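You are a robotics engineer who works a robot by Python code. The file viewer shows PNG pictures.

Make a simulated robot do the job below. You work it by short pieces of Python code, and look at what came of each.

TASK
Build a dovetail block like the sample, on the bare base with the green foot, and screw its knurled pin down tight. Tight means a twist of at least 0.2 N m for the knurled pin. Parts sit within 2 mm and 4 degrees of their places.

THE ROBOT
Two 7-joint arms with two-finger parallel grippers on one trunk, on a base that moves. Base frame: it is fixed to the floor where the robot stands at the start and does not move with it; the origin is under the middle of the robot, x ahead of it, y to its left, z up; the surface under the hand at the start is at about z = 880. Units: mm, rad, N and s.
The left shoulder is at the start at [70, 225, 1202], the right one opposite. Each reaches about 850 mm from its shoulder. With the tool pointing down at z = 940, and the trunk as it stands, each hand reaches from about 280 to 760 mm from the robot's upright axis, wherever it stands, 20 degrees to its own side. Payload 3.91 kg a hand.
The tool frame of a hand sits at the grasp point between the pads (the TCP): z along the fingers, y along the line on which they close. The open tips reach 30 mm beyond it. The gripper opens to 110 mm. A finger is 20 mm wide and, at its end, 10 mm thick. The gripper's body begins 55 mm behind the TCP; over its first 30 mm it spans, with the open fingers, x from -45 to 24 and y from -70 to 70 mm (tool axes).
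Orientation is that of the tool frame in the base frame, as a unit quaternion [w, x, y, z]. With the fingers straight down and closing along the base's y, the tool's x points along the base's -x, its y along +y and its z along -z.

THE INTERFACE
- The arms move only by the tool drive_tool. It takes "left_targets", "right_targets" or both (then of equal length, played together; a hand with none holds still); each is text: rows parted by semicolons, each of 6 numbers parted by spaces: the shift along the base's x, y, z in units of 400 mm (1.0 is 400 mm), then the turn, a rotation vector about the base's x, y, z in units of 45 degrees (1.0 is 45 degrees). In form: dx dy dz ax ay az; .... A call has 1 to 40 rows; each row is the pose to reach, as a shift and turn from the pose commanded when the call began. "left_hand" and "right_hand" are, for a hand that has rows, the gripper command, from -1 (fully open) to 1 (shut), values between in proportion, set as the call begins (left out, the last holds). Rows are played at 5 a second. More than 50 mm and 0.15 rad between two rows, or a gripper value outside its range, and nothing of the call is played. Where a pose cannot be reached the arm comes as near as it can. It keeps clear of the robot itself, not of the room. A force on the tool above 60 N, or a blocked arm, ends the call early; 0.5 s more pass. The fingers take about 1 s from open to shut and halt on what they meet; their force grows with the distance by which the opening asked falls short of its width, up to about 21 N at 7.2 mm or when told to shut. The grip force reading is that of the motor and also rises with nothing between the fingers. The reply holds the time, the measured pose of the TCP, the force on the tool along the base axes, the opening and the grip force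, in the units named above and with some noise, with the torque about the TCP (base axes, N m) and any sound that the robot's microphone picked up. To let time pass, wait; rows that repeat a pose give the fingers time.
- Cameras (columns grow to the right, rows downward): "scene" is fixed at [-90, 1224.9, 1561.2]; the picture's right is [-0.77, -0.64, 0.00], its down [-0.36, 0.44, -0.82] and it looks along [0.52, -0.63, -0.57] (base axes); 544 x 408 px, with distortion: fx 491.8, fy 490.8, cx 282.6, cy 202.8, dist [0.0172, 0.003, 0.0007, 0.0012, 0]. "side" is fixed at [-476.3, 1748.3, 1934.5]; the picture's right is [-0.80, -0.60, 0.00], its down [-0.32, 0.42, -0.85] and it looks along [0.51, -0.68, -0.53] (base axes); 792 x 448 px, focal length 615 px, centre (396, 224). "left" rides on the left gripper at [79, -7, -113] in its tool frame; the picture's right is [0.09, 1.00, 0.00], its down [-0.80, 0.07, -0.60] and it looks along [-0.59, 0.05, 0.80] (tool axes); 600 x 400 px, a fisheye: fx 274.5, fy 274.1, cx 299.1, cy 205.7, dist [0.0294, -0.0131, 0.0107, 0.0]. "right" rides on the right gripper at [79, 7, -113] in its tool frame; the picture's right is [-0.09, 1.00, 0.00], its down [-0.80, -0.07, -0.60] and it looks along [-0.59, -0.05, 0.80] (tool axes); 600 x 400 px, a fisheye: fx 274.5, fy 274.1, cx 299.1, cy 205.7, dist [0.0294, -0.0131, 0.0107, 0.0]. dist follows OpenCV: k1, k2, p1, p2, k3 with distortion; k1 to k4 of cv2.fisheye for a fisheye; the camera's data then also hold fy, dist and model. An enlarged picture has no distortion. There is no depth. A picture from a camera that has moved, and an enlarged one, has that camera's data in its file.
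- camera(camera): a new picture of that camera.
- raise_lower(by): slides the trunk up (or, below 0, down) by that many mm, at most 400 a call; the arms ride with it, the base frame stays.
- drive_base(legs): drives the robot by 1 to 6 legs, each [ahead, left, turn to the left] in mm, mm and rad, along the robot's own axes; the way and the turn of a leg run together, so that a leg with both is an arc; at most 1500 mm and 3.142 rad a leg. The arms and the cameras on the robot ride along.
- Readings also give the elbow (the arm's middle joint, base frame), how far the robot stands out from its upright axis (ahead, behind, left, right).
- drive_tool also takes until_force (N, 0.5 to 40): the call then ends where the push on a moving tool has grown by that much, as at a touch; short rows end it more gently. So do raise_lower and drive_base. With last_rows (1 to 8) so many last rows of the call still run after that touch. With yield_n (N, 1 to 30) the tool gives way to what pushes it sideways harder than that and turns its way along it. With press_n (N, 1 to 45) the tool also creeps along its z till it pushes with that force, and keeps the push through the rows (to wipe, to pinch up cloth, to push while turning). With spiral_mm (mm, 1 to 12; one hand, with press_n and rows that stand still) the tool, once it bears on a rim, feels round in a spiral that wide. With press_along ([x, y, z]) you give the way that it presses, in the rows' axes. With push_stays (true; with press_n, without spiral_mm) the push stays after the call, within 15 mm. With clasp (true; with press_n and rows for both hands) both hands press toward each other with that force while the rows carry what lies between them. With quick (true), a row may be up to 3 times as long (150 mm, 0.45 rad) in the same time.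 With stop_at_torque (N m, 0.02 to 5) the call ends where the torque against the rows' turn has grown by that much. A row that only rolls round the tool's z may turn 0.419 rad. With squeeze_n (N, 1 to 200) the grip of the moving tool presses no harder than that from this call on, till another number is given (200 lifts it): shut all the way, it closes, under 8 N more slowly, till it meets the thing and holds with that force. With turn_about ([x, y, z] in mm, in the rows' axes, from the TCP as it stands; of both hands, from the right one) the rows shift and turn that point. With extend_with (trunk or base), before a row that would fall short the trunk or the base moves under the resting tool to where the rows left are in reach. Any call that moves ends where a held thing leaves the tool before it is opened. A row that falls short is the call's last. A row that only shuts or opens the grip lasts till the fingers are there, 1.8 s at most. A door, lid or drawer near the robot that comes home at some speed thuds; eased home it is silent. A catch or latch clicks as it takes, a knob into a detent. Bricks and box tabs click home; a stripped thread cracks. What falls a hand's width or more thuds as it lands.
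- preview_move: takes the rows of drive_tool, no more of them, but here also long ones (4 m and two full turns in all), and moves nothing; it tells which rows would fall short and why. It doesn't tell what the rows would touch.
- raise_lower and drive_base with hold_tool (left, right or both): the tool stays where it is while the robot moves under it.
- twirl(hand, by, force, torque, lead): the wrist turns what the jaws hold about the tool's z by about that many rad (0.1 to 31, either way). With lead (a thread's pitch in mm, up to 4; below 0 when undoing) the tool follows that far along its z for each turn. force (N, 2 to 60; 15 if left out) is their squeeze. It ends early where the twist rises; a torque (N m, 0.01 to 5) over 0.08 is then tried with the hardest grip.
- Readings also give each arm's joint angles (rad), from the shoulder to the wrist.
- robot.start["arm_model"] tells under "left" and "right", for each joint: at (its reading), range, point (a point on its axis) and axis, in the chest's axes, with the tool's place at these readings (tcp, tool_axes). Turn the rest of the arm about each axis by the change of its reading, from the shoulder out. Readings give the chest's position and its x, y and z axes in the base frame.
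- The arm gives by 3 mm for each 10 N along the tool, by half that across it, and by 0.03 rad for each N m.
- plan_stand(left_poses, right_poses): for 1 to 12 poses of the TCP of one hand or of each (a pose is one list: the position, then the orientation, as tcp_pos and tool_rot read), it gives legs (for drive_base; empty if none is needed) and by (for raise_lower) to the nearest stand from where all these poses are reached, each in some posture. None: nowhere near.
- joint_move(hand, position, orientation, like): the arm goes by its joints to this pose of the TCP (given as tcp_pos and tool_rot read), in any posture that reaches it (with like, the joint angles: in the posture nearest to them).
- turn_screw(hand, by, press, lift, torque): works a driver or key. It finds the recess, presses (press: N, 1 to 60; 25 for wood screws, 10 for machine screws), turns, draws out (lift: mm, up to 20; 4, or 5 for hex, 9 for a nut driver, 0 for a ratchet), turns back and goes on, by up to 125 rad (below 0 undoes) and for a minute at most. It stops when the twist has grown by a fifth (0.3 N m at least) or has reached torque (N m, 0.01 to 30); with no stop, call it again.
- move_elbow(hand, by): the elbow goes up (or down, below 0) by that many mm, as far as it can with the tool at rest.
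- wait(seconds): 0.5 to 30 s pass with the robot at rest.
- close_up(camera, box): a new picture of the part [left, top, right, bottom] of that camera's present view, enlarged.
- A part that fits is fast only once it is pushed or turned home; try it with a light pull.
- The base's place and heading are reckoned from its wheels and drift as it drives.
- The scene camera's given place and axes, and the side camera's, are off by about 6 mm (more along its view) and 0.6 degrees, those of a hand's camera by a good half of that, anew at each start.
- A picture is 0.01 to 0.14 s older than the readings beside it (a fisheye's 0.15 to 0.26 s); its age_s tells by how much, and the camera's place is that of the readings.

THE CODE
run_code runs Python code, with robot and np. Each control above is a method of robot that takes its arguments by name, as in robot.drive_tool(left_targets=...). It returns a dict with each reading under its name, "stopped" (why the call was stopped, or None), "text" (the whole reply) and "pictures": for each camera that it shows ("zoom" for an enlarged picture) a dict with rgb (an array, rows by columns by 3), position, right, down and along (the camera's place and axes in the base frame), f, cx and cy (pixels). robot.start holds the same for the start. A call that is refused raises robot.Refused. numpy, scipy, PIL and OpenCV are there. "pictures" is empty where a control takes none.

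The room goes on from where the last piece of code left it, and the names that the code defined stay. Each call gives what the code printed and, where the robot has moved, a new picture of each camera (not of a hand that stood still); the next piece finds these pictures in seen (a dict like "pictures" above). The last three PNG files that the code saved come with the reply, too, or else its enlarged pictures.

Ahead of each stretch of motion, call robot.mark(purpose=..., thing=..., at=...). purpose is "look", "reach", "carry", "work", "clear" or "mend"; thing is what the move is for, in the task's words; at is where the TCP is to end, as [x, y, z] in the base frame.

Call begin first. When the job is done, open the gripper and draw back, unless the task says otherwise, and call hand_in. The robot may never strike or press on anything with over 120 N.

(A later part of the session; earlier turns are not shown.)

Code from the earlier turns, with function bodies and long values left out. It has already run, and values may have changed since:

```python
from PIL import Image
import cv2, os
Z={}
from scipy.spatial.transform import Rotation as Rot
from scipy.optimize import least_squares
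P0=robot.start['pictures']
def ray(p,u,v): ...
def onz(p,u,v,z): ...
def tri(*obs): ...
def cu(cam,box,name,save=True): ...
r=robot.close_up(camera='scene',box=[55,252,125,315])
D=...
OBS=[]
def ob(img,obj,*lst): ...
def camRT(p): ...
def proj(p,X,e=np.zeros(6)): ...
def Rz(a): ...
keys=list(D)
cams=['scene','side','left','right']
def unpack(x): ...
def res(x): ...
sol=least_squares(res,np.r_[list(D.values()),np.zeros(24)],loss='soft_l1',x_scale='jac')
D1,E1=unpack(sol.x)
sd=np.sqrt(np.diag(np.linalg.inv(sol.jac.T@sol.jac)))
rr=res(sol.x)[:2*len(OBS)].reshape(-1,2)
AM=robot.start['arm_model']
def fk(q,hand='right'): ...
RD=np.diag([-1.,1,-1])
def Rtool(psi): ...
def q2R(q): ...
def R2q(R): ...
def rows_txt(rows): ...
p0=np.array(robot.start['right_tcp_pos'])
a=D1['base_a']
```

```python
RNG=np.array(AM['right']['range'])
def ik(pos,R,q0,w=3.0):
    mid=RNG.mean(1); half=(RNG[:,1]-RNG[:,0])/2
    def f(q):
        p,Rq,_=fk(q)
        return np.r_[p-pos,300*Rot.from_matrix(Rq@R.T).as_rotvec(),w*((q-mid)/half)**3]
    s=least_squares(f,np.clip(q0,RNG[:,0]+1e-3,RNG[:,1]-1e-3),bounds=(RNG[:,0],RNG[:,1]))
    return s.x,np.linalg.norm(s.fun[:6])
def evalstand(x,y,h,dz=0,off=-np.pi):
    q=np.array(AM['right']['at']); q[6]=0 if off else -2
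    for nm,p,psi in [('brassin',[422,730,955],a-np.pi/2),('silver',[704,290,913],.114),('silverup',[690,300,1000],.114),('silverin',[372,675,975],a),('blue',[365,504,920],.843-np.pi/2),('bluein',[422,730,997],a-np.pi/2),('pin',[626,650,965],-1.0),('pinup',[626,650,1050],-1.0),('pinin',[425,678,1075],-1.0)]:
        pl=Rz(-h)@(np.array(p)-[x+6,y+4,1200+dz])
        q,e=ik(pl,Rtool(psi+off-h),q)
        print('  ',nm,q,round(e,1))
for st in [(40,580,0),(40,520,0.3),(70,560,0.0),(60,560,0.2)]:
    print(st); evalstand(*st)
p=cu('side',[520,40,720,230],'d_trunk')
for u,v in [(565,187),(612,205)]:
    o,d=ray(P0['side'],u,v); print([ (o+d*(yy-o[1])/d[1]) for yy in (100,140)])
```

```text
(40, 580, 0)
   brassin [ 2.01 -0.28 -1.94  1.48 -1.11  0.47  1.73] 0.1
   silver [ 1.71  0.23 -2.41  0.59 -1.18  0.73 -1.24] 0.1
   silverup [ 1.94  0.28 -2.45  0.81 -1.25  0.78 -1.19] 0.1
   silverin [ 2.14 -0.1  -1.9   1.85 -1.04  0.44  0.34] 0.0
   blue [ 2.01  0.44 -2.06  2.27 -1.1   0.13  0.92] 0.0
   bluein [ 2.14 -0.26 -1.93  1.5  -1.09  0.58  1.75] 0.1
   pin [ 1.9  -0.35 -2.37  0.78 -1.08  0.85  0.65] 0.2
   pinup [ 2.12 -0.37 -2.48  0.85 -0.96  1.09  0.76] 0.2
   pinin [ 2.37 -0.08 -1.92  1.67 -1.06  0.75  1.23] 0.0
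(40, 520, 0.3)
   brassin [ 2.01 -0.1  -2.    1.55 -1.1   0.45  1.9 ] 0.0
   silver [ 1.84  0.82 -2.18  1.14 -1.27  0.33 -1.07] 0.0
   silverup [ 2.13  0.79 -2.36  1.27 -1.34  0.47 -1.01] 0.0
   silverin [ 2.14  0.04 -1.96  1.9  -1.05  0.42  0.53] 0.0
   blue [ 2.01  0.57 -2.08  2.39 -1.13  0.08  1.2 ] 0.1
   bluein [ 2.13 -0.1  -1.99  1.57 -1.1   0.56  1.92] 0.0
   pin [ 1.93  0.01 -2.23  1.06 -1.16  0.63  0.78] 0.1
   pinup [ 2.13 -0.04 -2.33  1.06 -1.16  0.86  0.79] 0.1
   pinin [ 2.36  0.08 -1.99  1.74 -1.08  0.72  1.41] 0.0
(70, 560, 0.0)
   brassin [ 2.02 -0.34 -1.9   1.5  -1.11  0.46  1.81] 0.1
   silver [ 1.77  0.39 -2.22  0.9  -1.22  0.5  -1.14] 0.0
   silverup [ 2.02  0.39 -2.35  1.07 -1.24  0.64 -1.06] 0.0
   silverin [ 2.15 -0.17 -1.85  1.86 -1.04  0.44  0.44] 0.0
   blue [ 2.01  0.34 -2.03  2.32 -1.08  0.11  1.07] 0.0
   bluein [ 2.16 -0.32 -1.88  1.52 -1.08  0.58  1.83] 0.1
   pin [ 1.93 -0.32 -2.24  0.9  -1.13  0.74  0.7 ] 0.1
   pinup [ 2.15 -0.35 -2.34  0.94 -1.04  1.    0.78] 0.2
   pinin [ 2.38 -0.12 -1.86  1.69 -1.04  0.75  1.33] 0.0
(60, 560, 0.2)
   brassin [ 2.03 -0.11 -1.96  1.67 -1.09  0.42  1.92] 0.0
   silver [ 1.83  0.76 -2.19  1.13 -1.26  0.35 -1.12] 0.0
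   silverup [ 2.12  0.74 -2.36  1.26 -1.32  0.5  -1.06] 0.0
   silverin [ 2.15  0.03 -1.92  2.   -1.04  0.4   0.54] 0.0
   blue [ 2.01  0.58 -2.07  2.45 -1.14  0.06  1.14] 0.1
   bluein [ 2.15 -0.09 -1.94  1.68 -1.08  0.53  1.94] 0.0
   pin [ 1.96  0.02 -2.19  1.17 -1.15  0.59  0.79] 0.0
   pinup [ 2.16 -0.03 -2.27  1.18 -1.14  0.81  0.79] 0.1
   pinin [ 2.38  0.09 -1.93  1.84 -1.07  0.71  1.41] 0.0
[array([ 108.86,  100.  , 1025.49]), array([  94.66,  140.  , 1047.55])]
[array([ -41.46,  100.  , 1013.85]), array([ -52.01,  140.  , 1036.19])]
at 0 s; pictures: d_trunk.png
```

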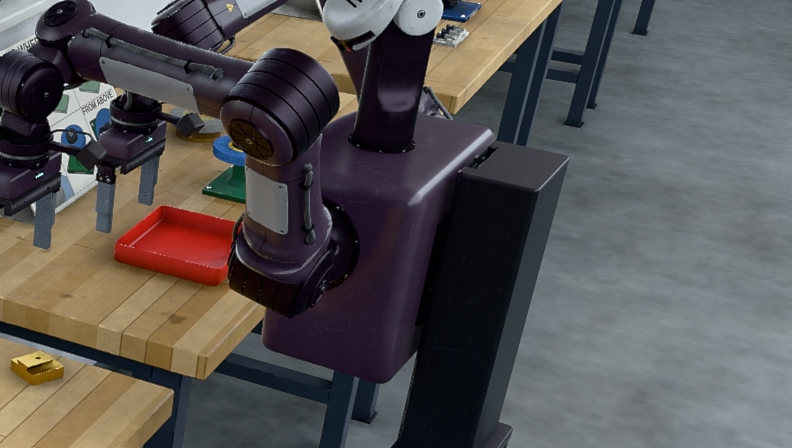

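```python
from scipy.interpolate import PchipInterpolator
LAST=dict(robot.start); LOG=[]
def upd(r,show=True):
    LAST.update({k:v for k,v in r.items() if k!='pictures'}); LOG.append(r)
    if show: print('t',r.get('time_s'),'stop:',r['stopped'],'| pos',r.get('right_tcp_pos'),'q',r.get('right_tool_rot'),'F',r.get('right_contact_force'),'T',r.get('right_torque'),'w',r.get('right_width'),'g',r.get('right_grasp_force'),'J',r.get('right_joint angles'))
    return r
# nominal camera mount in the tool frame
def cur(): return np.array(LAST['right_tcp_pos'],float),q2R(LAST['right_tool_rot'])
def gw(w): return 1-2*w/110
def plan(pts,R1=None,v=42,w=0.14,rot=(0,1),R0=None,p0=None,ramp=2.5,nmin=2):
    """smooth path through pts, turning to R1 over the part rot of the way"""
    pc,Rc=cur()
    if R0 is not None: Rc=R0
    if p0 is not None: pc=p0
    P=np.vstack([pc,np.array(pts,float)]); s=np.r_[0,np.cumsum(np.linalg.norm(np.diff(P,axis=0),axis=1)+1e-6)]
    f=PchipInterpolator(s/s[-1],P); u=np.linspace(0,1,2001); X=f(u)
    rv=np.zeros(3) if R1 is None else (np.array(R1,float) if np.ndim(R1)==1 else Rot.from_matrix(R1@Rc.T).as_rotvec())
    k=np.clip((u-rot[0])/(rot[1]-rot[0]),0,1)
    c=np.r_[0,np.cumsum(np.maximum(np.linalg.norm(np.diff(X,axis=0),axis=1)/v,np.diff(k)*np.linalg.norm(rv)/w)+1e-9)]
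    n=nmin
    while True:
        i=np.arange(n)+.5; sp=np.minimum(1,np.minimum(i+.25,n-i+.25)/ramp)
        if sp.sum()>=c[-1]: break
        n+=1
    uu=np.interp(np.cumsum(sp)/sp.sum()*c[-1],c,u)
    return [np.r_[f(x)-pc,rv*np.clip((x-rot[0])/(rot[1]-rot[0]),0,1)] for x in uu]
def drive(rows,**kw): return upd(robot.drive_tool(right_targets=rows_txt(rows),**kw))
evalstand(55,590,0.1)
psi=D1['brass_a']-1.5*np.pi
tgt=[446.7,120.6,965]
rows=plan([[440,114,1030],tgt],[0,0,psi],rot=(0,0.9),w=0.148)
print(len(rows),robot.preview_move(right_targets=rows_txt(rows))['text'])
robot.mark(purpose='reach',thing='brass slide of the dovetail block',at=[446.7,120.6,913.5])
r=drive(rows,right_hand=gw(82)); print(r['text'])
```

```text
brassin [ 2.04 -0.13 -1.95  1.67 -1.09  0.42  1.85] 0.0
   silver [ 1.78  0.57 -2.22  0.91 -1.25  0.46 -1.23] 0.0
   silverup [ 2.04  0.57 -2.37  1.08 -1.29  0.59 -1.15] 0.0
   silverin [ 2.15  0.03 -1.91  2.01 -1.03  0.4   0.45] 0.0
   blue [ 2.01  0.6  -2.08  2.41 -1.14  0.07  0.99] 0.1
   bluein [ 2.16 -0.11 -1.93  1.69 -1.07  0.53  1.87] 0.0
   pin [ 1.94 -0.07 -2.2   1.09 -1.15  0.63  0.7 ] 0.1
   pinup [ 2.15 -0.11 -2.28  1.1  -1.14  0.86  0.71] 0.1
   pinin [ 2.38  0.07 -1.92  1.84 -1.07  0.71  1.33] 0.0
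27 every row is in reach
t 6.5 stop: None | pos [444.2, 117.5, 966.3] q [0.001, 0.981, -0.195, -0.001] F [0.1, 0.1, 0.0] T [-0.02, 0.0, -0.01] w 82.1 g 0.0 J [1.963, -0.197, -1.95, 1.354, -1.203, 0.473, 0.387]
time_s: 6.5
left_tcp_pos: [341.9, 380.6, 1215.8]
left_tool_rot: [-0.001, 0.001, 1.0, -0.001]
left_contact_force: [-0.7, 0.8, -0.1]
left_torque: [0.01, -0.02, 0.05]
left_width: 110.0
left_grasp_force: 0.0
left_joint angles: [0.216, 2.539, 0.094, 1.965, -1.447, 1.005, 1.969]
left_elbow: [35.7, 392.6, 1449.5]
right_tcp_pos: [444.2, 117.5, 966.3]
right_tool_rot: [0.001, 0.981, -0.195, -0.001]
right_contact_force: [0.1, 0.1, 0.0]
right_torque: [-0.02, 0.0, -0.01]
right_width: 82.1
right_grasp_force: 0.0
right_joint angles: [1.963, -0.197, -1.95, 1.354, -1.203, 0.473, 0.387]
right_elbow: [339.9, -145.2, 1307.6]
right joints allow a turn about the tool's z of: [2.618, -1.745]
trunk travel left (down, up): [-697.0, 243.0]
robot x, y, heading: [-1.1, -2.6, 0.002]
stands out: [541.0, 265.0, 471.0, 287.0]
chest position: [4.8, 2.2, 1202.0]
chest axes: [[1.0, 0.0, -0.0033], [0.0, 1.0, -0.0021], [0.0033, 0.0021, 1.0]]
at 6 s; pictures: scene, right, side
```

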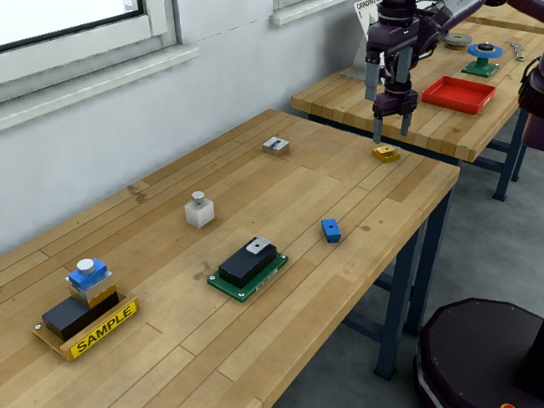

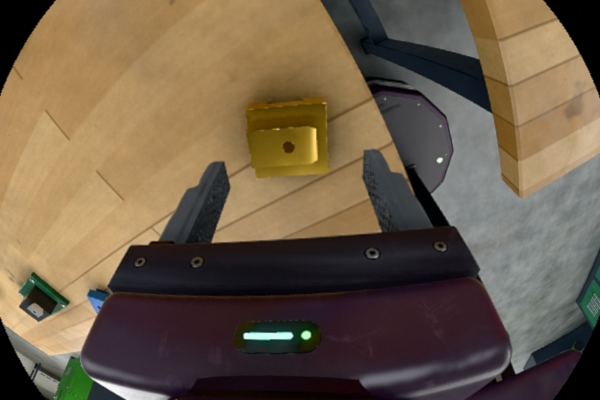

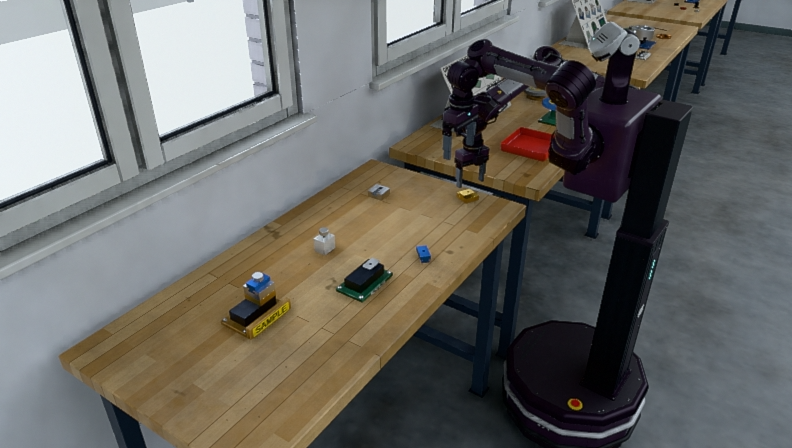

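```python
print({k:v for k,v in seen['right'].items() if k!='rgb'})
p=cu('right',[235,85,340,190],'r_brass2'); print({k:v for k,v in p.items() if k!='rgb'})
p=cu('right',[150,90,440,260],'r_fing2')
p=cu('left',[115,95,195,170],'l_brass2'); print({k:v for k,v in p.items() if k!='rgb'})
p=cu('scene',[355,100,435,170],'s_brass2',False)
```

```text
{'position': array([ 515.3,   83. , 1078.3]), 'right': array([-0.46, -0.89,  0.  ]), 'down': array([-0.71,  0.37,  0.6 ]), 'along': array([-0.53,  0.28, -0.8 ]), 'f': 274.5, 'cx': 299.1, 'cy': 205.7, 'fy': 274.1, 'dist': array([ 0.03, -0.01,  0.01,  0.  ]), 'model': 'fisheye', 'age_s': 0.184}
{'position': array([ 515.3,   83. , 1078.3]), 'right': array([-0.46, -0.89,  0.  ]), 'down': array([-0.71,  0.37,  0.6 ]), 'along': array([-0.53,  0.28, -0.8 ]), 'f': 1429.5, 'cx': 366.6, 'cy': 681.7, 'age_s': 0.184, 'cam': 'right'}
{'position': array([ 264.9,  373.6, 1329.2]), 'right': array([-0.09,  1.  , -0.  ]), 'down': array([0.8 , 0.07, 0.59]), 'along': array([ 0.59,  0.05, -0.81]), 'f': 1384.2, 'cx': 1152.3, 'cy': 741.6, 'age_s': 0.218, 'cam': 'left'}
at 6 s; pictures: r_brass2.png, r_fing2.png, l_brass2.png
```

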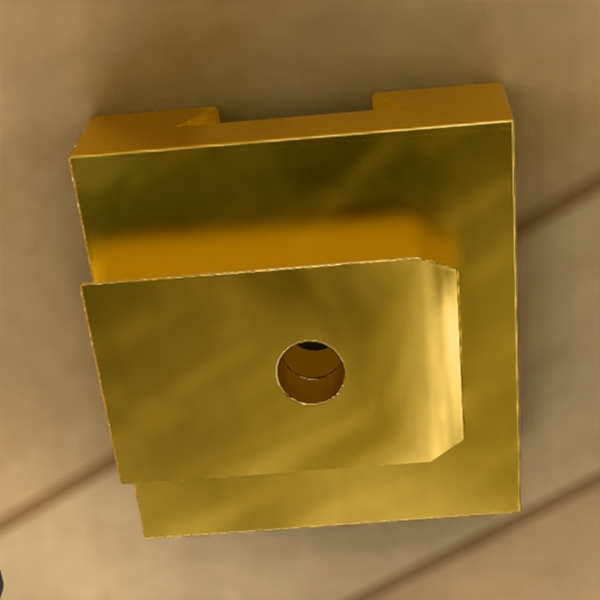

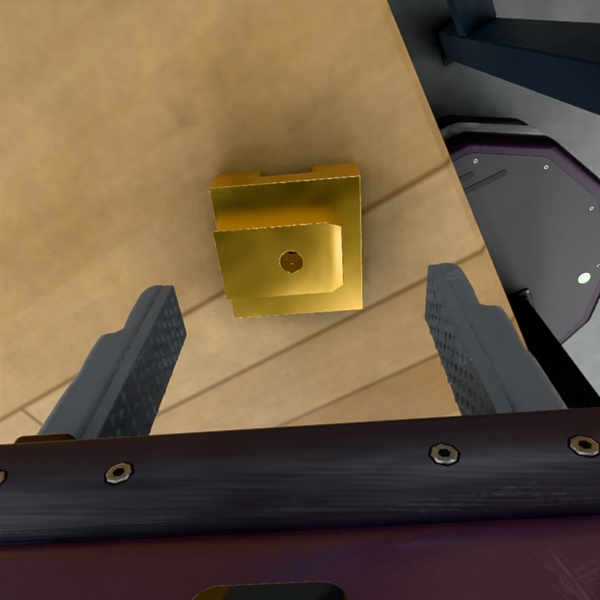

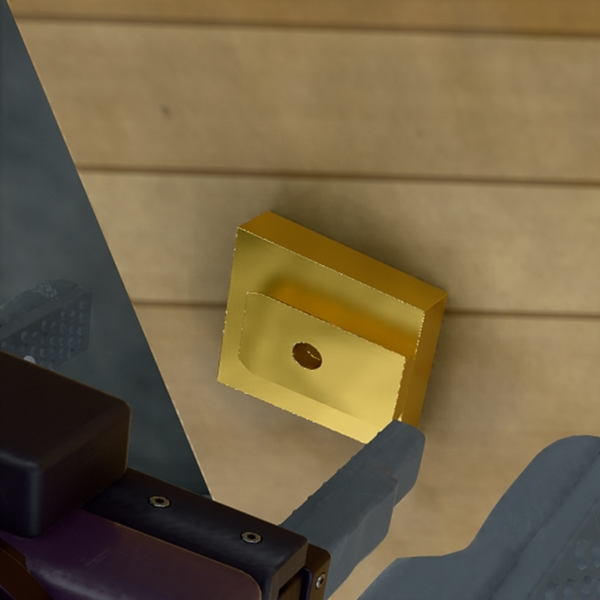

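```python
ob('r_brass2','brass',((70,158),'s,-s,h1'),((513,120),'-s,-s,h1'),((520,511),'-s,s,h1'),((145,537),'s,s,h1'),((92,117),'s,-s,0'),((503,82),'-s,-s,0'),((81,284),'s,-wd/2,h1+hd'),((120,484),'s,wd/2,h1+hd'),
  ((421,258),'-Ld+c1,-wd/2,h1+hd'),((460,270),'-Ld,-wd/2+c2,h1+hd'),((464,441),'-Ld,wd/2-c2,h1+hd'),((431,462),'-Ld+c1,wd/2,h1+hd'),((310.5,372.5),'0,0,h1+hd'),((217,106),'wg/2,-s,0'),((373,93),'-wg/2,-s,0'))
D={k:D1[k] for k in keys}; D['wg']=21; keys=list(D)
def solve():
    global D1,E1
    sol=least_squares(res,np.r_[list(D.values()),np.zeros(24)],loss='soft_l1',x_scale='jac')
    D1,E1=unpack(sol.x); sd=np.sqrt(np.diag(np.linalg.inv(sol.jac.T@sol.jac)))
    print(', '.join(f"{k}={D1[k]:.3f}±{s_:.2f}" for k,s_ in zip(keys,sd)))
    for i,c in enumerate(cams): print(c,E1[c][:3],np.degrees(E1[c][3:]),sd[len(keys)+6*i:][:3],np.degrees(sd[len(keys)+6*i:][3:6]))
    rr=res(sol.x)[:2*len(OBS)].reshape(-1,2); print('rms',rr.std())
    for o,r_ in zip(OBS,rr):
        if np.abs(r_).max()>2.5: print(o[0],o[2],o[4],r_)
solve()
pc,Rc=cur()
for sy in (-1,1):
    print(proj(Z['r_fing2'],[pc+Rc@[10,sy*41.05,30],pc+Rc@[-10,sy*41.05,30]],E1['right']),proj(Z['r_fing2'],[pc+Rc@[10,sy*41.05,30]]))
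cu('right',[10,262,85,330],'r_base2')
cu('right',[170,150,260,245],'r_fl'); cu('right',[345,140,435,235],'r_fr');
```

```text
zt=879.709±1.64, S=54.979±0.13, hb=41.363±0.31, tg=12.893±0.37, L2=85.081±0.29, hd=7.911±0.14, wd=28.165±0.15, wdb=19.961±0.52, Ld=19.888±0.12, c1=4.785±0.17, c2=2.214±0.20, h1=17.976±0.15, h2=23.893±0.19, wn=14.959±0.42, wT=24.561±0.37, dT=10.606±0.30, dN=4.456±0.25, Ls=20.423±0.39, wB=30.854±0.16, h3=13.036±0.20, hT=10.259±0.27, wTb=23.173±0.25, wnb=13.607±0.33, tT=4.610±0.23, ha=39.306±0.27, hbb=49.050±0.26, hh=45.150±0.22, pz=69.572±0.39, spz=110.600±0.60, shb=41.497±0.49, base_x=425.074±1.23, base_y=679.877±1.36, base_a=0.062±0.00, brass_x=447.536±0.19, brass_y=123.258±0.18, brass_a=1.172±0.00, silver_x=704.153±0.87, silver_y=292.461±0.98, silver_a=0.115±0.00, blue_x=365.917±0.88, blue_y=506.519±0.99, blue_a=0.844±0.00, hold_x=625.877±1.30, hold_y=652.187±1.40, hold_a=0.059±0.00, samp_x=567.068±1.86, samp_y=957.507±1.98, samp_a=0.063±0.00, wg=20.939±0.20
scene [-1.94  1.37 -2.29] [-0.25  0.03 -0.36] [2.67 2.04 2.88] [0.07 0.1  0.08]
side [-0.52  1.15  2.15] [-0.02 -0.25 -0.13] [3.77 3.88 4.28] [0.15 0.15 0.21]
left [ 2.12 -0.02  0.49] [ 0.1  -0.09 -0.1 ] [1.1  1.28 1.3 ] [0.12 0.1  0.1 ]
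right [ 2.39  1.09 -0.61] [ 0.27  0.08 -0.02] [0.36 1.01 1.22] [0.1  0.09 0.1 ]
rms 0.9715811451780297
r_brass [462. 221.] s,s,0 [-0.2   2.72]
r_brass [238. 272.] -Ld+c1,wd/2,h1+hd [ 3.82 -0.93]
s_pin [252.  81.] 0,0,pz [0.78 3.49]
l_sample [125. 337.] s,-s,shb [-3.51  2.21]
l_sample [255. 353.] -wB/2,-s,shb+h1+h2+h3 [-3.61 -1.74]
d_sample [398. 257.] -s,s,shb [2.8  1.77]
r_brass2 [464. 441.] -Ld,wd/2-c2,h1+hd [2.91 2.12]
[[180.18 283.75]
 [194.22 335.44]] [[187.65 284.51]]
[[435.07 263.17]
 [431.29 317.64]] [[443.98 263.71]]
at 6 s; pictures: r_base2.png, r_fl.png, r_fr.png
```

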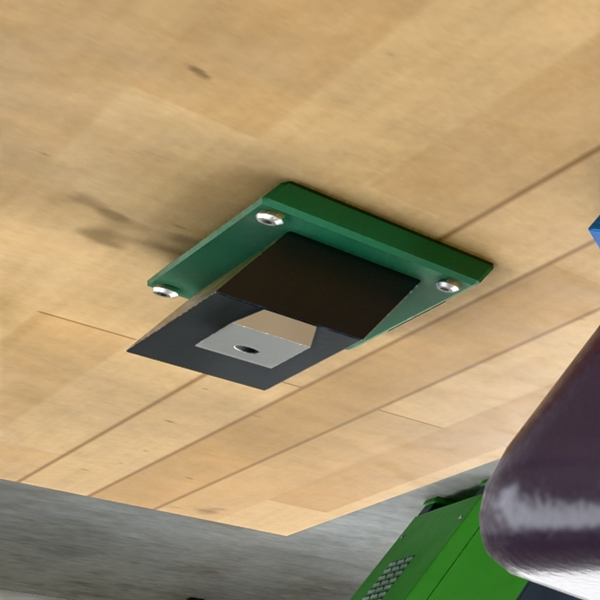

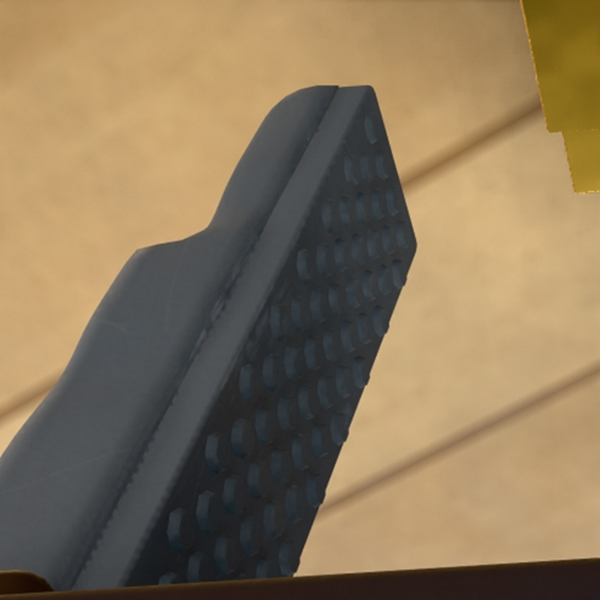

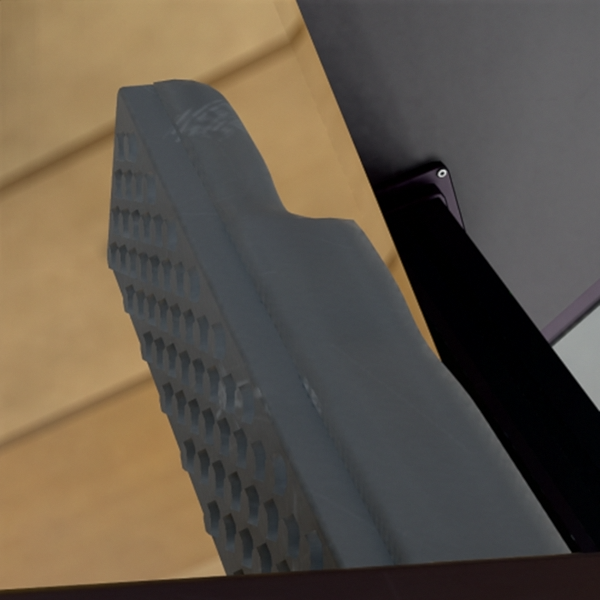

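```python
# nominal mount (tool axes), from the readings
def mount(p,pos,q):
    R,t=camRT(p); Rt=q2R(q); return Rt.T@R, Rt.T@(t-np.array(pos))
m0=mount(P0['right'],robot.start['right_tcp_pos'],robot.start['right_tool_rot']); m1=mount(Z['r_brass2'],LAST['right_tcp_pos'],LAST['right_tool_rot'])
np.set_printoptions(precision=4); print(m0,m1,sep='\n'); np.set_printoptions(precision=2)
MR=Rot.from_matrix([m0[0],m1[0]]).mean().as_matrix(); Mt=(m0[1]+m1[1])/2
def toolpose(p):
    R,t=camRT(p); Rt=R@MR.T; return t-Rt@Mt,Rt
ob('r_base2','base',((216,292),'s,-s,hb'),((362,340),'-s,-s,hb'),((264,390),'-s,L2,hb'),((126,351),'s,L2,hb'),((289,231),'s,-s,tg'),((421,281),'-s,-s,tg'),((247,349),'0,0,hb+hd'))
FING=[('r_fl',(372,85),(1,-41.05)),('r_fl',(417,247),(-1,-41.05)),('r_fr',(118,87),(1,41.05)),('r_fr',(107,259),(-1,41.05))]
D={k:D1[k] for k in keys}; D.update(fw=9,fz=30,fo=0.3)
for i in range(6): D[f'p0_{i}']=0; D[f'p1_{i}']=0
keys=list(D)
POSE={'r_brass':0,'r_blue':0,'r_pin':0,'r_brass2':1,'r_base2':1}
def res(x):
    d,E=unpack(x); r=[]
    for img,o,uv,c,_ in OBS:
        X=Rz(d[o+'_a'])@np.array(eval(c,{},d))+[d[o+'_x'],d[o+'_y'],d['zt']]
        if img in POSE:
            e=np.array([d[f'p{POSE[img]}_{i}'] for i in range(6)]); t=toolpose(Z[img])[0]
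            X=Rot.from_rotvec(-e[3:]).apply(X-t-e[:3])+t
        r+=list((proj(Z[img],X,E[Z[img]['cam']])[0]-uv)/1.0)
    for img,uv,(sx,y) in FING:
        t,R=toolpose(Z[img]); r+=list((proj(Z[img],t+R@[sx*d['fw'],y+np.sign(y)*d['fo'],d['fz']],E['right'])[0]-uv)/2)
    for c in cams:
        k=1 if c in('scene','side') else .55
        r+=list(E[c][:3]/(4*k))+list(E[c][3:]/(0.007*k))
    r+=[(d['zt']-880)/4,(d['fz']-30)/.7,(d['fo']-.3)/.5]
    for j in (0,1): r+=[d[f'p{j}_{i}']/(1.2 if i<3 else .003) for i in range(6)]
    return np.array(r)
solve()
t,R=toolpose(Z['r_brass2']); e=np.array([D1[f'p1_{i}'] for i in range(6)])
print(t,'brass as seen in this pose',Rot.from_rotvec(-e[3:]).apply(np.array([D1['brass_x'],D1['brass_y'],D1['zt']])-t-e[:3])+t, D1['brass_a']-e[5])
```

```text
(array([[-0.0869, -0.8015, -0.5917],
       [ 0.9962, -0.0703, -0.0511],
       [-0.0006, -0.5939,  0.8046]]), array([  79.1   ,    6.6752, -112.4136]))
(array([[-0.0886, -0.7995, -0.5941],
       [ 0.9961, -0.0707, -0.0533],
       [ 0.0006, -0.5965,  0.8026]]), array([  78.7131,    4.9491, -112.1125]))
zt=880.335±1.36, S=54.939±0.15, hb=41.432±0.32, tg=12.723±0.33, L2=85.044±0.30, hd=7.916±0.13, wd=28.140±0.16, wdb=19.932±0.53, Ld=19.878±0.13, c1=4.766±0.17, c2=2.201±0.20, h1=17.969±0.15, h2=23.869±0.19, wn=14.946±0.42, wT=24.539±0.37, dT=10.593±0.30, dN=4.448±0.25, Ls=20.403±0.40, wB=30.825±0.16, h3=13.021±0.20, hT=10.271±0.27, wTb=23.153±0.25, wnb=13.593±0.34, tT=4.619±0.23, ha=39.271±0.27, hbb=49.008±0.27, hh=45.091±0.22, pz=69.483±0.41, spz=110.505±0.62, shb=41.461±0.50, base_x=424.434±1.32, base_y=678.824±1.62, base_a=0.061±0.00, brass_x=447.155±0.87, brass_y=122.784±1.22, brass_a=1.173±0.00, silver_x=703.479±1.31, silver_y=291.885±1.49, silver_a=0.115±0.00, blue_x=365.453±1.07, blue_y=505.641±1.35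, blue_a=0.844±0.00, hold_x=625.138±1.46, hold_y=651.230±1.64, hold_a=0.059±0.00, samp_x=566.229±1.83, samp_y=956.258±2.15, samp_a=0.063±0.00, wg=20.933±0.21, fw=9.676±0.16, fz=30.063±0.67, fo=0.255±0.30, p0_0=-0.296±1.01, p1_0=0.290±1.01, p0_1=-1.835±1.31, p1_1=0.700±1.23, p0_2=-0.039±0.89, p1_2=0.233±0.91, p0_3=0.001±0.00, p1_3=-0.000±0.00, p0_4=0.001±0.00, p1_4=-0.001±0.00, p0_5=-0.001±0.00, p1_5=0.000±0.00
scene [-0.52  0.76 -1.32] [-0.25  0.01 -0.37] [2.45 1.98 2.95] [0.07 0.09 0.08]
side [-0.36  1.04  2.47] [ 0.01 -0.21 -0.13] [3.74 3.84 4.48] [0.15 0.15 0.21]
left [ 1.35 -0.13  0.12] [ 0.11 -0.07 -0.12] [1.4  1.27 1.19] [0.13 0.09 0.09]
right [ 3.73  1.18 -0.85] [ 0.21  0.11 -0.11] [0.4  0.57 1.13] [0.14 0.13 0.1 ]
rms 0.955585178223658
l_base [187. 341.] -wd/2,-s,hb+hd [ 2.63 -0.53]
r_brass [462. 221.] s,s,0 [-0.21  2.57]
r_brass [238. 272.] -Ld+c1,wd/2,h1+hd [ 3.63 -0.9 ]
s_pin [252.  81.] 0,0,pz [0.79 3.52]
l_sample [125. 337.] s,-s,shb [-3.54  2.25]
l_sample [255. 353.] -wB/2,-s,shb+h1+h2+h3 [-3.61 -1.72]
d_sample [398. 257.] -s,s,shb [2.79 1.74]
r_brass2 [464. 441.] -Ld,wd/2-c2,h1+hd [2.75 2.24]
[444.25 118.58 966.28] brass as seen in this pose [446.81 122.1  880.1 ] 1.172882176922821
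at 6 s; pictures: none, as the robot has not moved
```

```python
r=robot.camera(camera='right'); print(r['text']); print({k:v for k,v in r['pictures']['right'].items() if k!='rgb'})
th=np.radians(36.5); ya=np.radians(5)
MR=Rz(ya)@np.array([[0,1,0],[-np.cos(th),0,-np.sin(th)],[-np.sin(th),0,np.cos(th)]]).T; Mt=np.array([79,6.9,-112.7])
solve()
t,R=toolpose(Z['r_brass2']); e=np.array([D1[f'p1_{i}'] for i in range(6)])
print(t,np.round(R2q(R),4).tolist(),'brass as seen in this pose',Rot.from_rotvec(-e[3:]).apply(np.array([D1['brass_x'],D1['brass_y'],D1['zt']])-t-e[:3])+t, D1['brass_a']-e[5])
t,R=toolpose(Z['r_brass']);print(t,np.round(R2q(R),4).tolist())
```

```text
taken
{'position': array([ 515.3,   83. , 1078.3]), 'right': array([-0.46, -0.89,  0.  ]), 'down': array([-0.71,  0.37,  0.6 ]), 'along': array([-0.53,  0.28, -0.8 ]), 'f': 274.5, 'cx': 299.1, 'cy': 205.7, 'fy': 274.1, 'dist': array([ 0.03, -0.01,  0.01,  0.  ]), 'model': 'fisheye', 'age_s': 0.184}
zt=880.207±1.35, S=54.946±0.14, hb=41.436±0.32, tg=12.722±0.33, L2=85.055±0.30, hd=7.916±0.13, wd=28.144±0.16, wdb=19.934±0.53, Ld=19.880±0.13, c1=4.768±0.17, c2=2.202±0.20, h1=17.968±0.15, h2=23.874±0.19, wn=14.948±0.42, wT=24.543±0.37, dT=10.594±0.30, dN=4.449±0.25, Ls=20.405±0.40, wB=30.830±0.16, h3=13.024±0.20, hT=10.271±0.27, wTb=23.157±0.25, wnb=13.595±0.34, tT=4.618±0.23, ha=39.276±0.27, hbb=49.016±0.26, hh=45.103±0.22, pz=69.497±0.41, spz=110.529±0.62, shb=41.476±0.50, base_x=424.595±1.30, base_y=679.178±1.56, base_a=0.061±0.00, brass_x=447.349±0.85, brass_y=123.067±0.87, brass_a=1.173±0.00, silver_x=703.692±1.28, silver_y=292.225±1.27, silver_a=0.115±0.00, blue_x=365.613±1.06, blue_y=505.964±1.23, blue_a=0.844±0.00, hold_x=625.326±1.44, hold_y=651.606±1.57, hold_a=0.059±0.00, samp_x=566.394±1.82, samp_y=956.675±2.15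, samp_a=0.063±0.00, wg=20.934±0.21, fw=9.691±0.15, fz=30.040±0.66, fo=0.325±0.29, p0_0=-0.132±0.98, p1_0=0.080±0.98, p0_1=-0.464±0.91, p1_1=-0.056±0.88, p0_2=-0.023±0.88, p1_2=0.251±0.91, p0_3=0.001±0.00, p1_3=-0.000±0.00, p0_4=0.001±0.00, p1_4=-0.001±0.00, p0_5=-0.001±0.00, p1_5=0.000±0.00
scene [-0.8   0.89 -1.57] [-0.25  0.   -0.37] [2.46 1.98 2.99] [0.07 0.09 0.08]
side [-0.39  1.08  2.37] [ 0.   -0.23 -0.13] [3.74 3.85 4.42] [0.15 0.15 0.21]
left [ 1.62 -0.05  0.28] [ 0.1  -0.07 -0.12] [1.29 1.27 1.17] [0.13 0.09 0.09]
right [ 2.64  1.19 -0.68] [ 0.21  0.1  -0.11] [0.4  0.57 1.11] [0.14 0.13 0.1 ]
rms 0.9556638296370038
l_base [187. 341.] -wd/2,-s,hb+hd [ 2.63 -0.53]
r_brass [462. 221.] s,s,0 [-0.2   2.57]
r_brass [238. 272.] -Ld+c1,wd/2,h1+hd [ 3.64 -0.9 ]
s_pin [252.  81.] 0,0,pz [0.78 3.52]
l_sample [125. 337.] s,-s,shb [-3.54  2.25]
l_sample [255. 353.] -wB/2,-s,shb+h1+h2+h3 [-3.61 -1.72]
d_sample [398. 257.] -s,s,shb [2.8  1.74]
r_brass2 [464. 441.] -Ld,wd/2-c2,h1+hd [2.77 2.24]
[444.56 119.68 965.87] [0.0004, 0.9807, -0.1957, -0.0019] brass as seen in this pose [447.21 123.15 879.96] 1.172727587553173
[ 374.37   40.38 1148.42] [-0.0006, -0.0001, 1.0, -0.0006]
at 6 s; pictures: none, as the robot has not moved
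```

```python
ER=E1['right'].copy()
def cur():
    return toolpose(robot.camera(camera='right')['pictures']['right'])
def tilt(R):
    psi=np.arctan2(-R[1,0],-R[0,0]); return psi,Rot.from_matrix(R@Rtool(psi).T).as_rotvec()[:2]
def show():
    t,R=cur(); psi,tl=tilt(R); print('tool',t,'psi %.4f'%psi,'tilt mrad',tl*1000); return t,R
rows=plan([[447.2,123.1,945],[447.2,123.1,914]],Rtool(1.1727+np.pi/2),v=20)
r=drive(rows); show()
r=drive([np.zeros(6)],right_hand=1); show()
cu('right',[215,100,380,245],'r_brass3');
```

```text
t 7.7 stop: None | pos [446.1, 122.2, 914.6] q [-0.001, 0.98, -0.199, 0.0] F [0.1, -0.4, 0.2] T [0.03, -0.02, 0.0] w 82.1 g 0.0 J [1.859, -0.229, -2.009, 1.316, -1.141, 0.391, 0.398]
tool [447.46 122.43 914.27] psi 2.7402 tilt mrad [ 1.88 -4.31]
t 9.1 stop: None | pos [446.1, 121.8, 914.1] q [-0.001, 0.98, -0.2, 0.0] F [1.4, -0.3, -0.2] T [0.08, 0.02, -0.03] w 55.9 g 21.1 J [1.859, -0.227, -2.009, 1.316, -1.143, 0.389, 0.398]
tool [447.54 121.99 913.77] psi 2.7397 tilt mrad [ 1.24 -4.01]
at 9 s; pictures: scene, right, side, r_brass3.png
```

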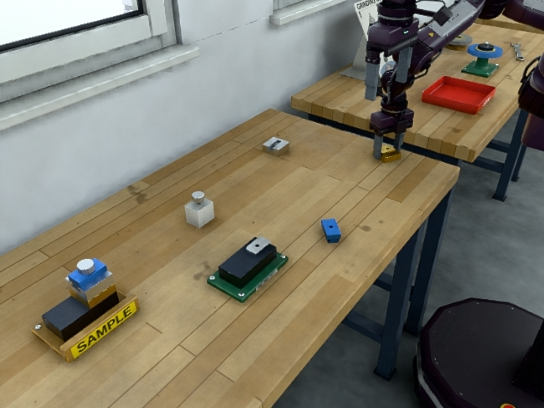

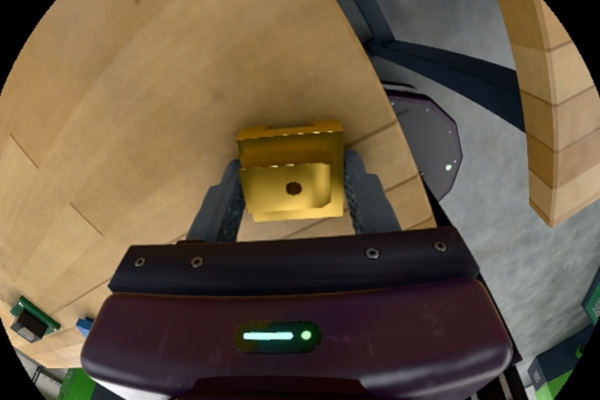

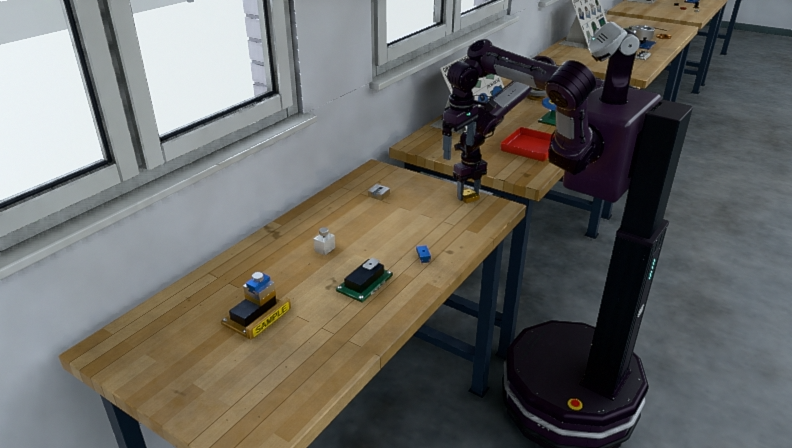

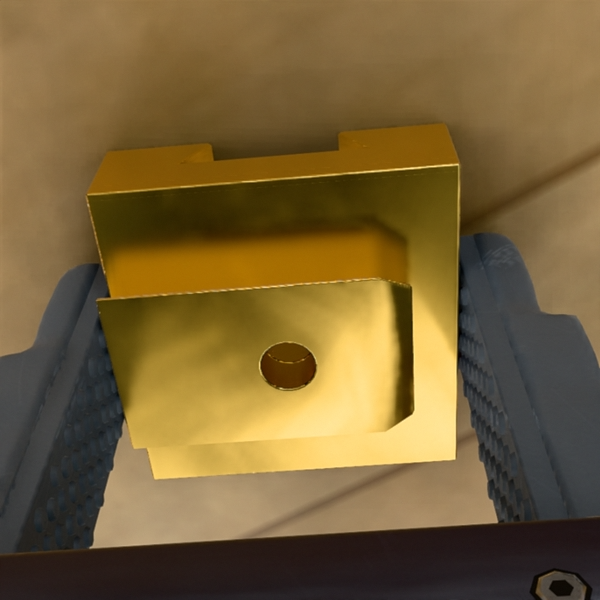

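```python
from scipy.spatial import ConvexHull
from scipy.ndimage import map_coordinates, gaussian_filter
G=dict(s=27.5,hb=41.4,tg=12.7,L2=85.1,hd=7.9,wd=28.15,wdb=19.5,Ld=19.9,c1=4.8,c2=2.2,h1=18,h2=23.9,wn=14.95,wT=24.55,dT=10.6,dN=4.45,Ls=20.4,wB=30.85,h3=13.0,hT=10.27,wTb=23.15,wnb=13.6,tT=4.6,wg=20.95,rh=4.0,ha=39.3,hbb=49.05,hh=45.1,pz=69.5,ph=14.2,pr=14.5)
def box(x0,x1,y0,y1,z0,z1): return np.array([[x,y,z] for x in(x0,x1) for y in(y0,y1) for z in(z0,z1)],float)
def boxe(*a):
    V=box(*a); return [(V[i],V[j]) for i in range(8) for j in range(i) if bin(i^j).count('1')==1]
def poly(P,close=True):
    P=np.array(P,float); return [(P[i],P[(i+1)%len(P)]) for i in range(len(P)-(0 if close else 1))]
def circ(r,z,n=24): return poly([[r*np.cos(t),r*np.sin(t),z] for t in np.arange(n)*2*np.pi/n])
def model(name,G=G):
    g=type('g',(),G); s=g.s; w=g.wd/2; b=g.wdb/2
    def dove(z):   # flush at -Y
        top=[[w,-s,z+g.hd],[w,g.Ld-g.c1,z+g.hd],[w-g.c2,g.Ld,z+g.hd],[-w+g.c2,g.Ld,z+g.hd],[-w,g.Ld-g.c1,z+g.hd],[-w,-s,z+g.hd]]
        V=np.array(top+[[b,-s,z],[-b,-s,z],[b-g.c2,g.Ld,z],[-b+g.c2,g.Ld,z],[b,g.Ld-g.c1,z],[-b,g.Ld-g.c1,z]])
        E=poly([[w,10,z+g.hd],top[0],top[5],[-w,10,z+g.hd]],False)+[(V[0],V[6]),(V[5],V[7])]+circ(g.rh,z+g.hd)
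        return V,E
    if name=='base':
        V,E=dove(g.hb); a=(-s,s,-s,g.L2,g.tg,g.hb); return [box(*a),V],boxe(*a)+E
    if name=='brass':
        V,E=dove(g.h1); R=Rz(np.pi/2); a=(-s,s,-s,s,0,g.h1)
        e=[x for x in boxe(*a) if not(x[0][1]==x[1][1]==-s and x[0][2]==x[1][2]==0)]+poly([[s,-s,0],[g.wg/2,-s,0]],False)+poly([[-s,-s,0],[-g.wg/2,-s,0]],False)
        return [box(*a),V@R.T],e+[(R@p,R@q) for p,q in E]
    if name=='silver':
        a=(-s,s,-s,s,0,g.h2); n=g.wn/2; T=g.wT/2; h=g.h2
        e=[x for x in boxe(*a) if not(x[0][0]==x[1][0]==s and x[0][2]==x[1][2]==0) and not(x[0][1]==x[1][1]==s and x[0][2]==x[1][2]==h)]
        e+=poly([[s,s,0],[s,g.wg/2,0]],False)+poly([[s,-s,0],[s,-g.wg/2,0]],False)+poly([[s,s,h],[n,s,h],[n,-g.Ls,h],[-n,-g.Ls,h],[-n,s,h],[-s,s,h]],False)
        return [box(*a)],e
    if name=='blue':
        a=(-g.wB/2,g.wB/2,-s,s,g.hT,g.hT+g.h3); return [box(*a),box(-g.wTb/2,g.wTb/2,-g.Ld,s,0,g.tT)],boxe(*a)+circ(g.rh,g.hT+g.h3)
    if name=='hold':
        a=(-g.ha/2,g.ha/2,-g.hbb/2,g.hbb/2,0,g.hh)
        return [box(*a),np.array([e[0] for z in(g.pz,g.pz-g.ph) for e in circ(g.pr+1,z)])],boxe(*a)
def handsolids(p,w):
    t,R=toolpose(p); S=[]
    for sy in(1,-1): S.append(np.vstack([box(-11,11,sy*(w/2-.5),sy*(w/2+11),30.5,31),box(-15,15,sy*(w/2-.5),sy*(w/2+24),-55,-5)]))
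    S.append(box(-45,26,-85,85,-110,-53))
    return [V@R.T+t for V in S]
def hidden(X,c,solids,eps=0.15):
    h=np.zeros(len(X),bool); d=c-X
    for V in solids:
        eq=ConvexHull(V).equations; num=-(X@eq[:,:3].T+eq[:,3]+eps); den=d@eq[:,:3].T
        with np.errstate(divide='ignore',invalid='ignore'): t=num/den
        t0=np.where(den<0,t,-np.inf).max(1); t1=np.where(den>0,t,np.inf).min(1)
        h|=(np.maximum(t0,0)<np.minimum(t1,1))
    return h
def samples(edges,step=1.5,ref=None):
    X=[];T=[]
    for (a_,b_),(ra,rb) in zip(edges,ref or edges):
        L=np.linalg.norm(rb-ra); n=max(1,int(L/step)); u=(np.arange(n)+.5)/n
        if n>4: u=u[1:-1]
        X+=[a_+(b_-a_)*k for k in u]; T+=[(b_-a_)/np.linalg.norm(b_-a_)]*len(u)
    return np.array(X),np.array(T)
def Rp(x): return Rot.from_rotvec([x[4],x[5],0]).as_matrix()@Rz(x[3])   # pose: x y z yaw tiltx tilty
def ecam(p): return ER if p['cam']=='right' else E1[p['cam']]
def wsol(name,x): return [V@Rp(x).T+x[:3] for V in model(name)[0]]
def match(p,name,x,rad,occ=()):
    if 'sm' not in p: p['sm']=gaussian_filter(np.sqrt(p['rgb'].astype(float)+8)*16,(0.8,0.8,0))
    X0,T0=samples(model(name)[1]); R=Rp(x); X=X0@R.T+x[:3]; e=ecam(p)
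    uv=proj(p,X,e); t=proj(p,X+.1*T0@R.T,e)-uv; t/=np.linalg.norm(t,axis=1)[:,None]; n=np.c_[-t[:,1],t[:,0]]
    H,W=p['rgb'].shape[:2]
    sol=wsol(name,x)+list(occ)+(handsolids(p,p['w']) if p['cam']=='right' and 'w' in p else [])
    ok=~hidden(X,camRT(p)[1]+camRT(p)[0]@e[:3],sol)&(uv[:,0]>6)&(uv[:,0]<W-6)&(uv[:,1]>6)&(uv[:,1]<H-6)
    idx=np.where(ok)[0]; k=np.arange(-rad-1,rad+1.01,.25)
    pts=uv[idx,None,None,:]+n[idx,None,None,:]*k[None,:,None,None]+t[idx,None,None,:]*np.arange(-3,4)[None,None,:,None]
    I=np.stack([map_coordinates(p['sm'][...,c],[pts[...,1],pts[...,0]],order=1,mode='nearest').mean(2) for c in range(3)],-1)
    g=np.linalg.norm(I[:,8:]-I[:,:-8],axis=2)/2; kk=k[4:-4]
    j=(g*np.exp(-.5*(kk/rad)**2)).argmax(1); off=np.zeros(len(j)); st=np.zeros(len(j))
    for i,jj in enumerate(j):
        a_,b_=max(0,jj-8),min(len(kk),jj+9); wv=np.maximum(g[i,a_:b_]-.5*g[i,jj],0); off[i]=(wv*kk[a_:b_]).sum()/(wv.sum()+1e-9); st[i]=g[i,jj]
    good=(st>2.0)&(np.abs(off)<rad-.4)
    idx=idx[good]; return idx,X0[idx],uv[idx]+n[idx]*off[good,None],n[idx]
def fit(imgs,name,x0,free=(0,1,2,3),occ=(),rads=(12,7,4,3,3),verbose=True):
    x=np.array(x0,float); free=list(free)
    if isinstance(imgs,str): imgs=[imgs]
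    for rad in rads:
        M=[(Z[i],)+match(Z[i],name,x,rad,occ)[1:] for i in imgs]
        def f(v):
            y=x.copy(); y[free]=v
            return np.concatenate([((proj(p,X@Rp(y).T+y[:3],ecam(p))-uv)*n).sum(1) for p,X,uv,n in M])
        s=least_squares(f,x[free],loss='cauchy',f_scale=max(.6,rad/5),x_scale='jac'); x[free]=s.x
    if verbose: print(name,imgs,x[:3],'yaw %.4f'%x[3],'tilt mrad',x[4:]*1000,'n',len(s.fun),'med',np.median(np.abs(s.fun)).round(2),'inl',(np.abs(s.fun)<1.2).mean().round(2))
    return x
def overlay(img,objs,out=None):
    p=Z[img]; im=cv2.resize(p['rgb'],None,fx=1.5,fy=1.5,interpolation=cv2.INTER_CUBIC); sol=sum([wsol(n,x) for n,x in objs],[])
    for n,x in objs:
        X=samples(model(n)[1],1.0)[0]@Rp(x).T+x[:3]; X=X[~hidden(X,camRT(p)[1],sol)]
        for u,v in proj(p,X,ecam(p)): cv2.circle(im,(int(((u+.5)*1.5-.5)*16),int(((v+.5)*1.5-.5)*16)),14,(255,0,0),-1,cv2.LINE_AA,4)
    Image.fromarray(im).save((out or img+'_o')+'.png')
Z['r_brass2']['w']=82;Z['r_brass3']['w']=55.9;Z['r_brass']['w']=110
xb=np.array([447.3,123.1,880,1.1727,0,0])
for im in('r_brass','r_brass2','r_brass3'):
    x=fit(im,'brass',xb); x6=fit(im,'brass',x,free=range(6))
def inhand(img,x):
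    t,R=toolpose(Z[img]); return R.T@(x[:3]-t),R.T@Rp(x)
print(inhand('r_brass3',x)[0],inhand('r_brass3',x6)[0])
overlay('r_brass3',[('brass',x)])
```

```text
brass ['r_brass'] [446.89 122.86 882.4 ] yaw 1.1744 tilt mrad [0. 0.] n 300 med 0.31 inl 0.85
brass ['r_brass'] [447.   122.91 882.36] yaw 1.1744 tilt mrad [ 2.15 -8.72] n 300 med 0.21 inl 0.86
brass ['r_brass2'] [446.96 123.47 879.36] yaw 1.1705 tilt mrad [0. 0.] n 226 med 0.4 inl 0.81
brass ['r_brass2'] [447.18 123.3  879.73] yaw 1.1687 tilt mrad [-0.5 -6.5] n 227 med 0.42 inl 0.86
brass ['r_brass3'] [447.61 121.97 879.31] yaw 1.1688 tilt mrad [0. 0.] n 245 med 0.57 inl 0.84
brass ['r_brass3'] [447.81 121.9  879.36] yaw 1.1674 tilt mrad [ -2.27 -11.48] n 239 med 0.22 inl 0.92
[-0.05  0.08 34.45] [ 0.17  0.07 34.4 ]
at 9 s; pictures: r_brass3_o.png
```

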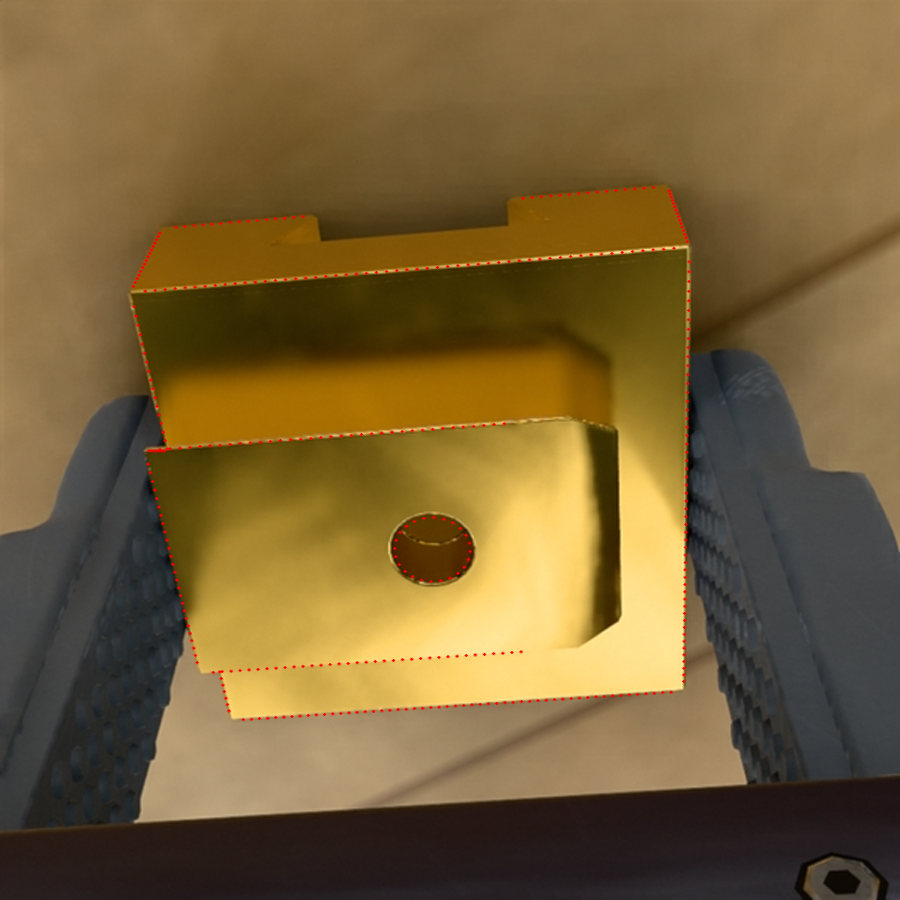

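```python
G['rh']=4.3
robot.mark(purpose='carry',thing='brass slide of the dovetail block',at=[421.5,732,957])
rows=plan([[447,122,950],[425,115,995],[379,104,1010]],Rtool(1.532),rot=(0.2,1),v=35)
print(len(rows),robot.preview_move(right_targets=rows_txt(rows))['text'])
r=drive(rows); show()
p=cu('right',[215,100,380,245],'r_brass4',False); p['w']=55.9
def fromhand(img,h):
    t,R=toolpose(Z[img]) if isinstance(img,str) else img
    Rw=R@h[1]; a_=np.arctan2(Rw[1,0],Rw[0,0]); return np.r_[t+R@h[0],a_,Rot.from_matrix(Rw@Rz(-a_)).as_rotvec()[:2]]
HB=inhand('r_brass3',x6)
x=fit('r_brass4','brass',fromhand('r_brass4',HB),free=range(6)); h=inhand('r_brass4',x); print(h[0],Rot.from_matrix(h[1]@HB[1].T).as_rotvec()*1000)
if r['stopped'] is None and r['right_width']>54 and np.linalg.norm(h[0]-HB[0])<2:
    r=upd(robot.drive_base(legs=[[0,250,0],[72,337,0.1]])); print(r['text']); show()
```

```text
12 every row is in reach
t 11.8 stop: None | pos [379.7, 103.4, 1009.9] q [-0.002, -0.695, 0.719, 0.0] F [-0.4, -0.2, -5.0] T [0.0, 0.0, 0.01] w 55.9 g 21.0 J [2.108, -0.089, -1.841, 1.663, -1.196, 0.504, 1.812]
tool [ 379.25  103.85 1010.8 ] psi 1.5345 tilt mrad [-2.16  3.6 ]
brass ['r_brass4'] [379.16 103.75 976.16] yaw -0.0374 tilt mrad [-8.16  3.01] n 238 med 0.29 inl 0.93
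[ 0.03 -0.03 34.63] [ 1.12 -2.27 -0.42]
t 16.4 stop: None | pos [420.4, 730.0, 1010.1] q [0.003, 0.73, -0.683, -0.001] F [-0.4, -0.7, -4.4] T [0.03, 0.02, 0.0] w 55.9 g 21.0 J [2.107, -0.093, -1.841, 1.662, -1.196, 0.504, 1.81]
time_s: 16.4
left_tcp_pos: [357.5, 1002.0, 1215.3]
left_tool_rot: [-0.001, -0.048, 0.999, -0.002]
left_contact_force: [-0.8, 1.1, -0.4]
left_torque: [-0.01, 0.01, -0.03]
left_width: 110.0
left_grasp_force: 0.2
left_joint angles: [0.215, 2.541, 0.093, 1.962, -1.449, 1.007, 1.965]
left_elbow: [54.2, 981.5, 1448.3]
right_tcp_pos: [420.4, 730.0, 1010.1]
right_tool_rot: [0.003, 0.73, -0.683, -0.001]
right_contact_force: [-0.4, -0.7, -4.4]
right_torque: [0.03, 0.02, 0.0]
right_width: 55.9
right_grasp_force: 21.0
right_joint angles: [2.107, -0.093, -1.841, 1.662, -1.196, 0.504, 1.81]
right_elbow: [397.1, 440.5, 1345.3]
trunk travel left (down, up): [-696.0, 244.0]
robot x, y, heading: [53.6, 587.6, 0.099]
stands out: [436.0, 265.0, 471.0, 282.0]
chest position: [57.4, 592.9, 1201.1]
chest axes: [[0.9953, 0.0968, -0.0036], [-0.0968, 0.9953, -0.0029], [0.0033, 0.0032, 1.0]]
tool [ 421.42  728.82 1009.74] psi 1.6348 tilt mrad [-3.2   4.52]
at 16 s; pictures: scene, right, left, side, 053_zoom.png
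```

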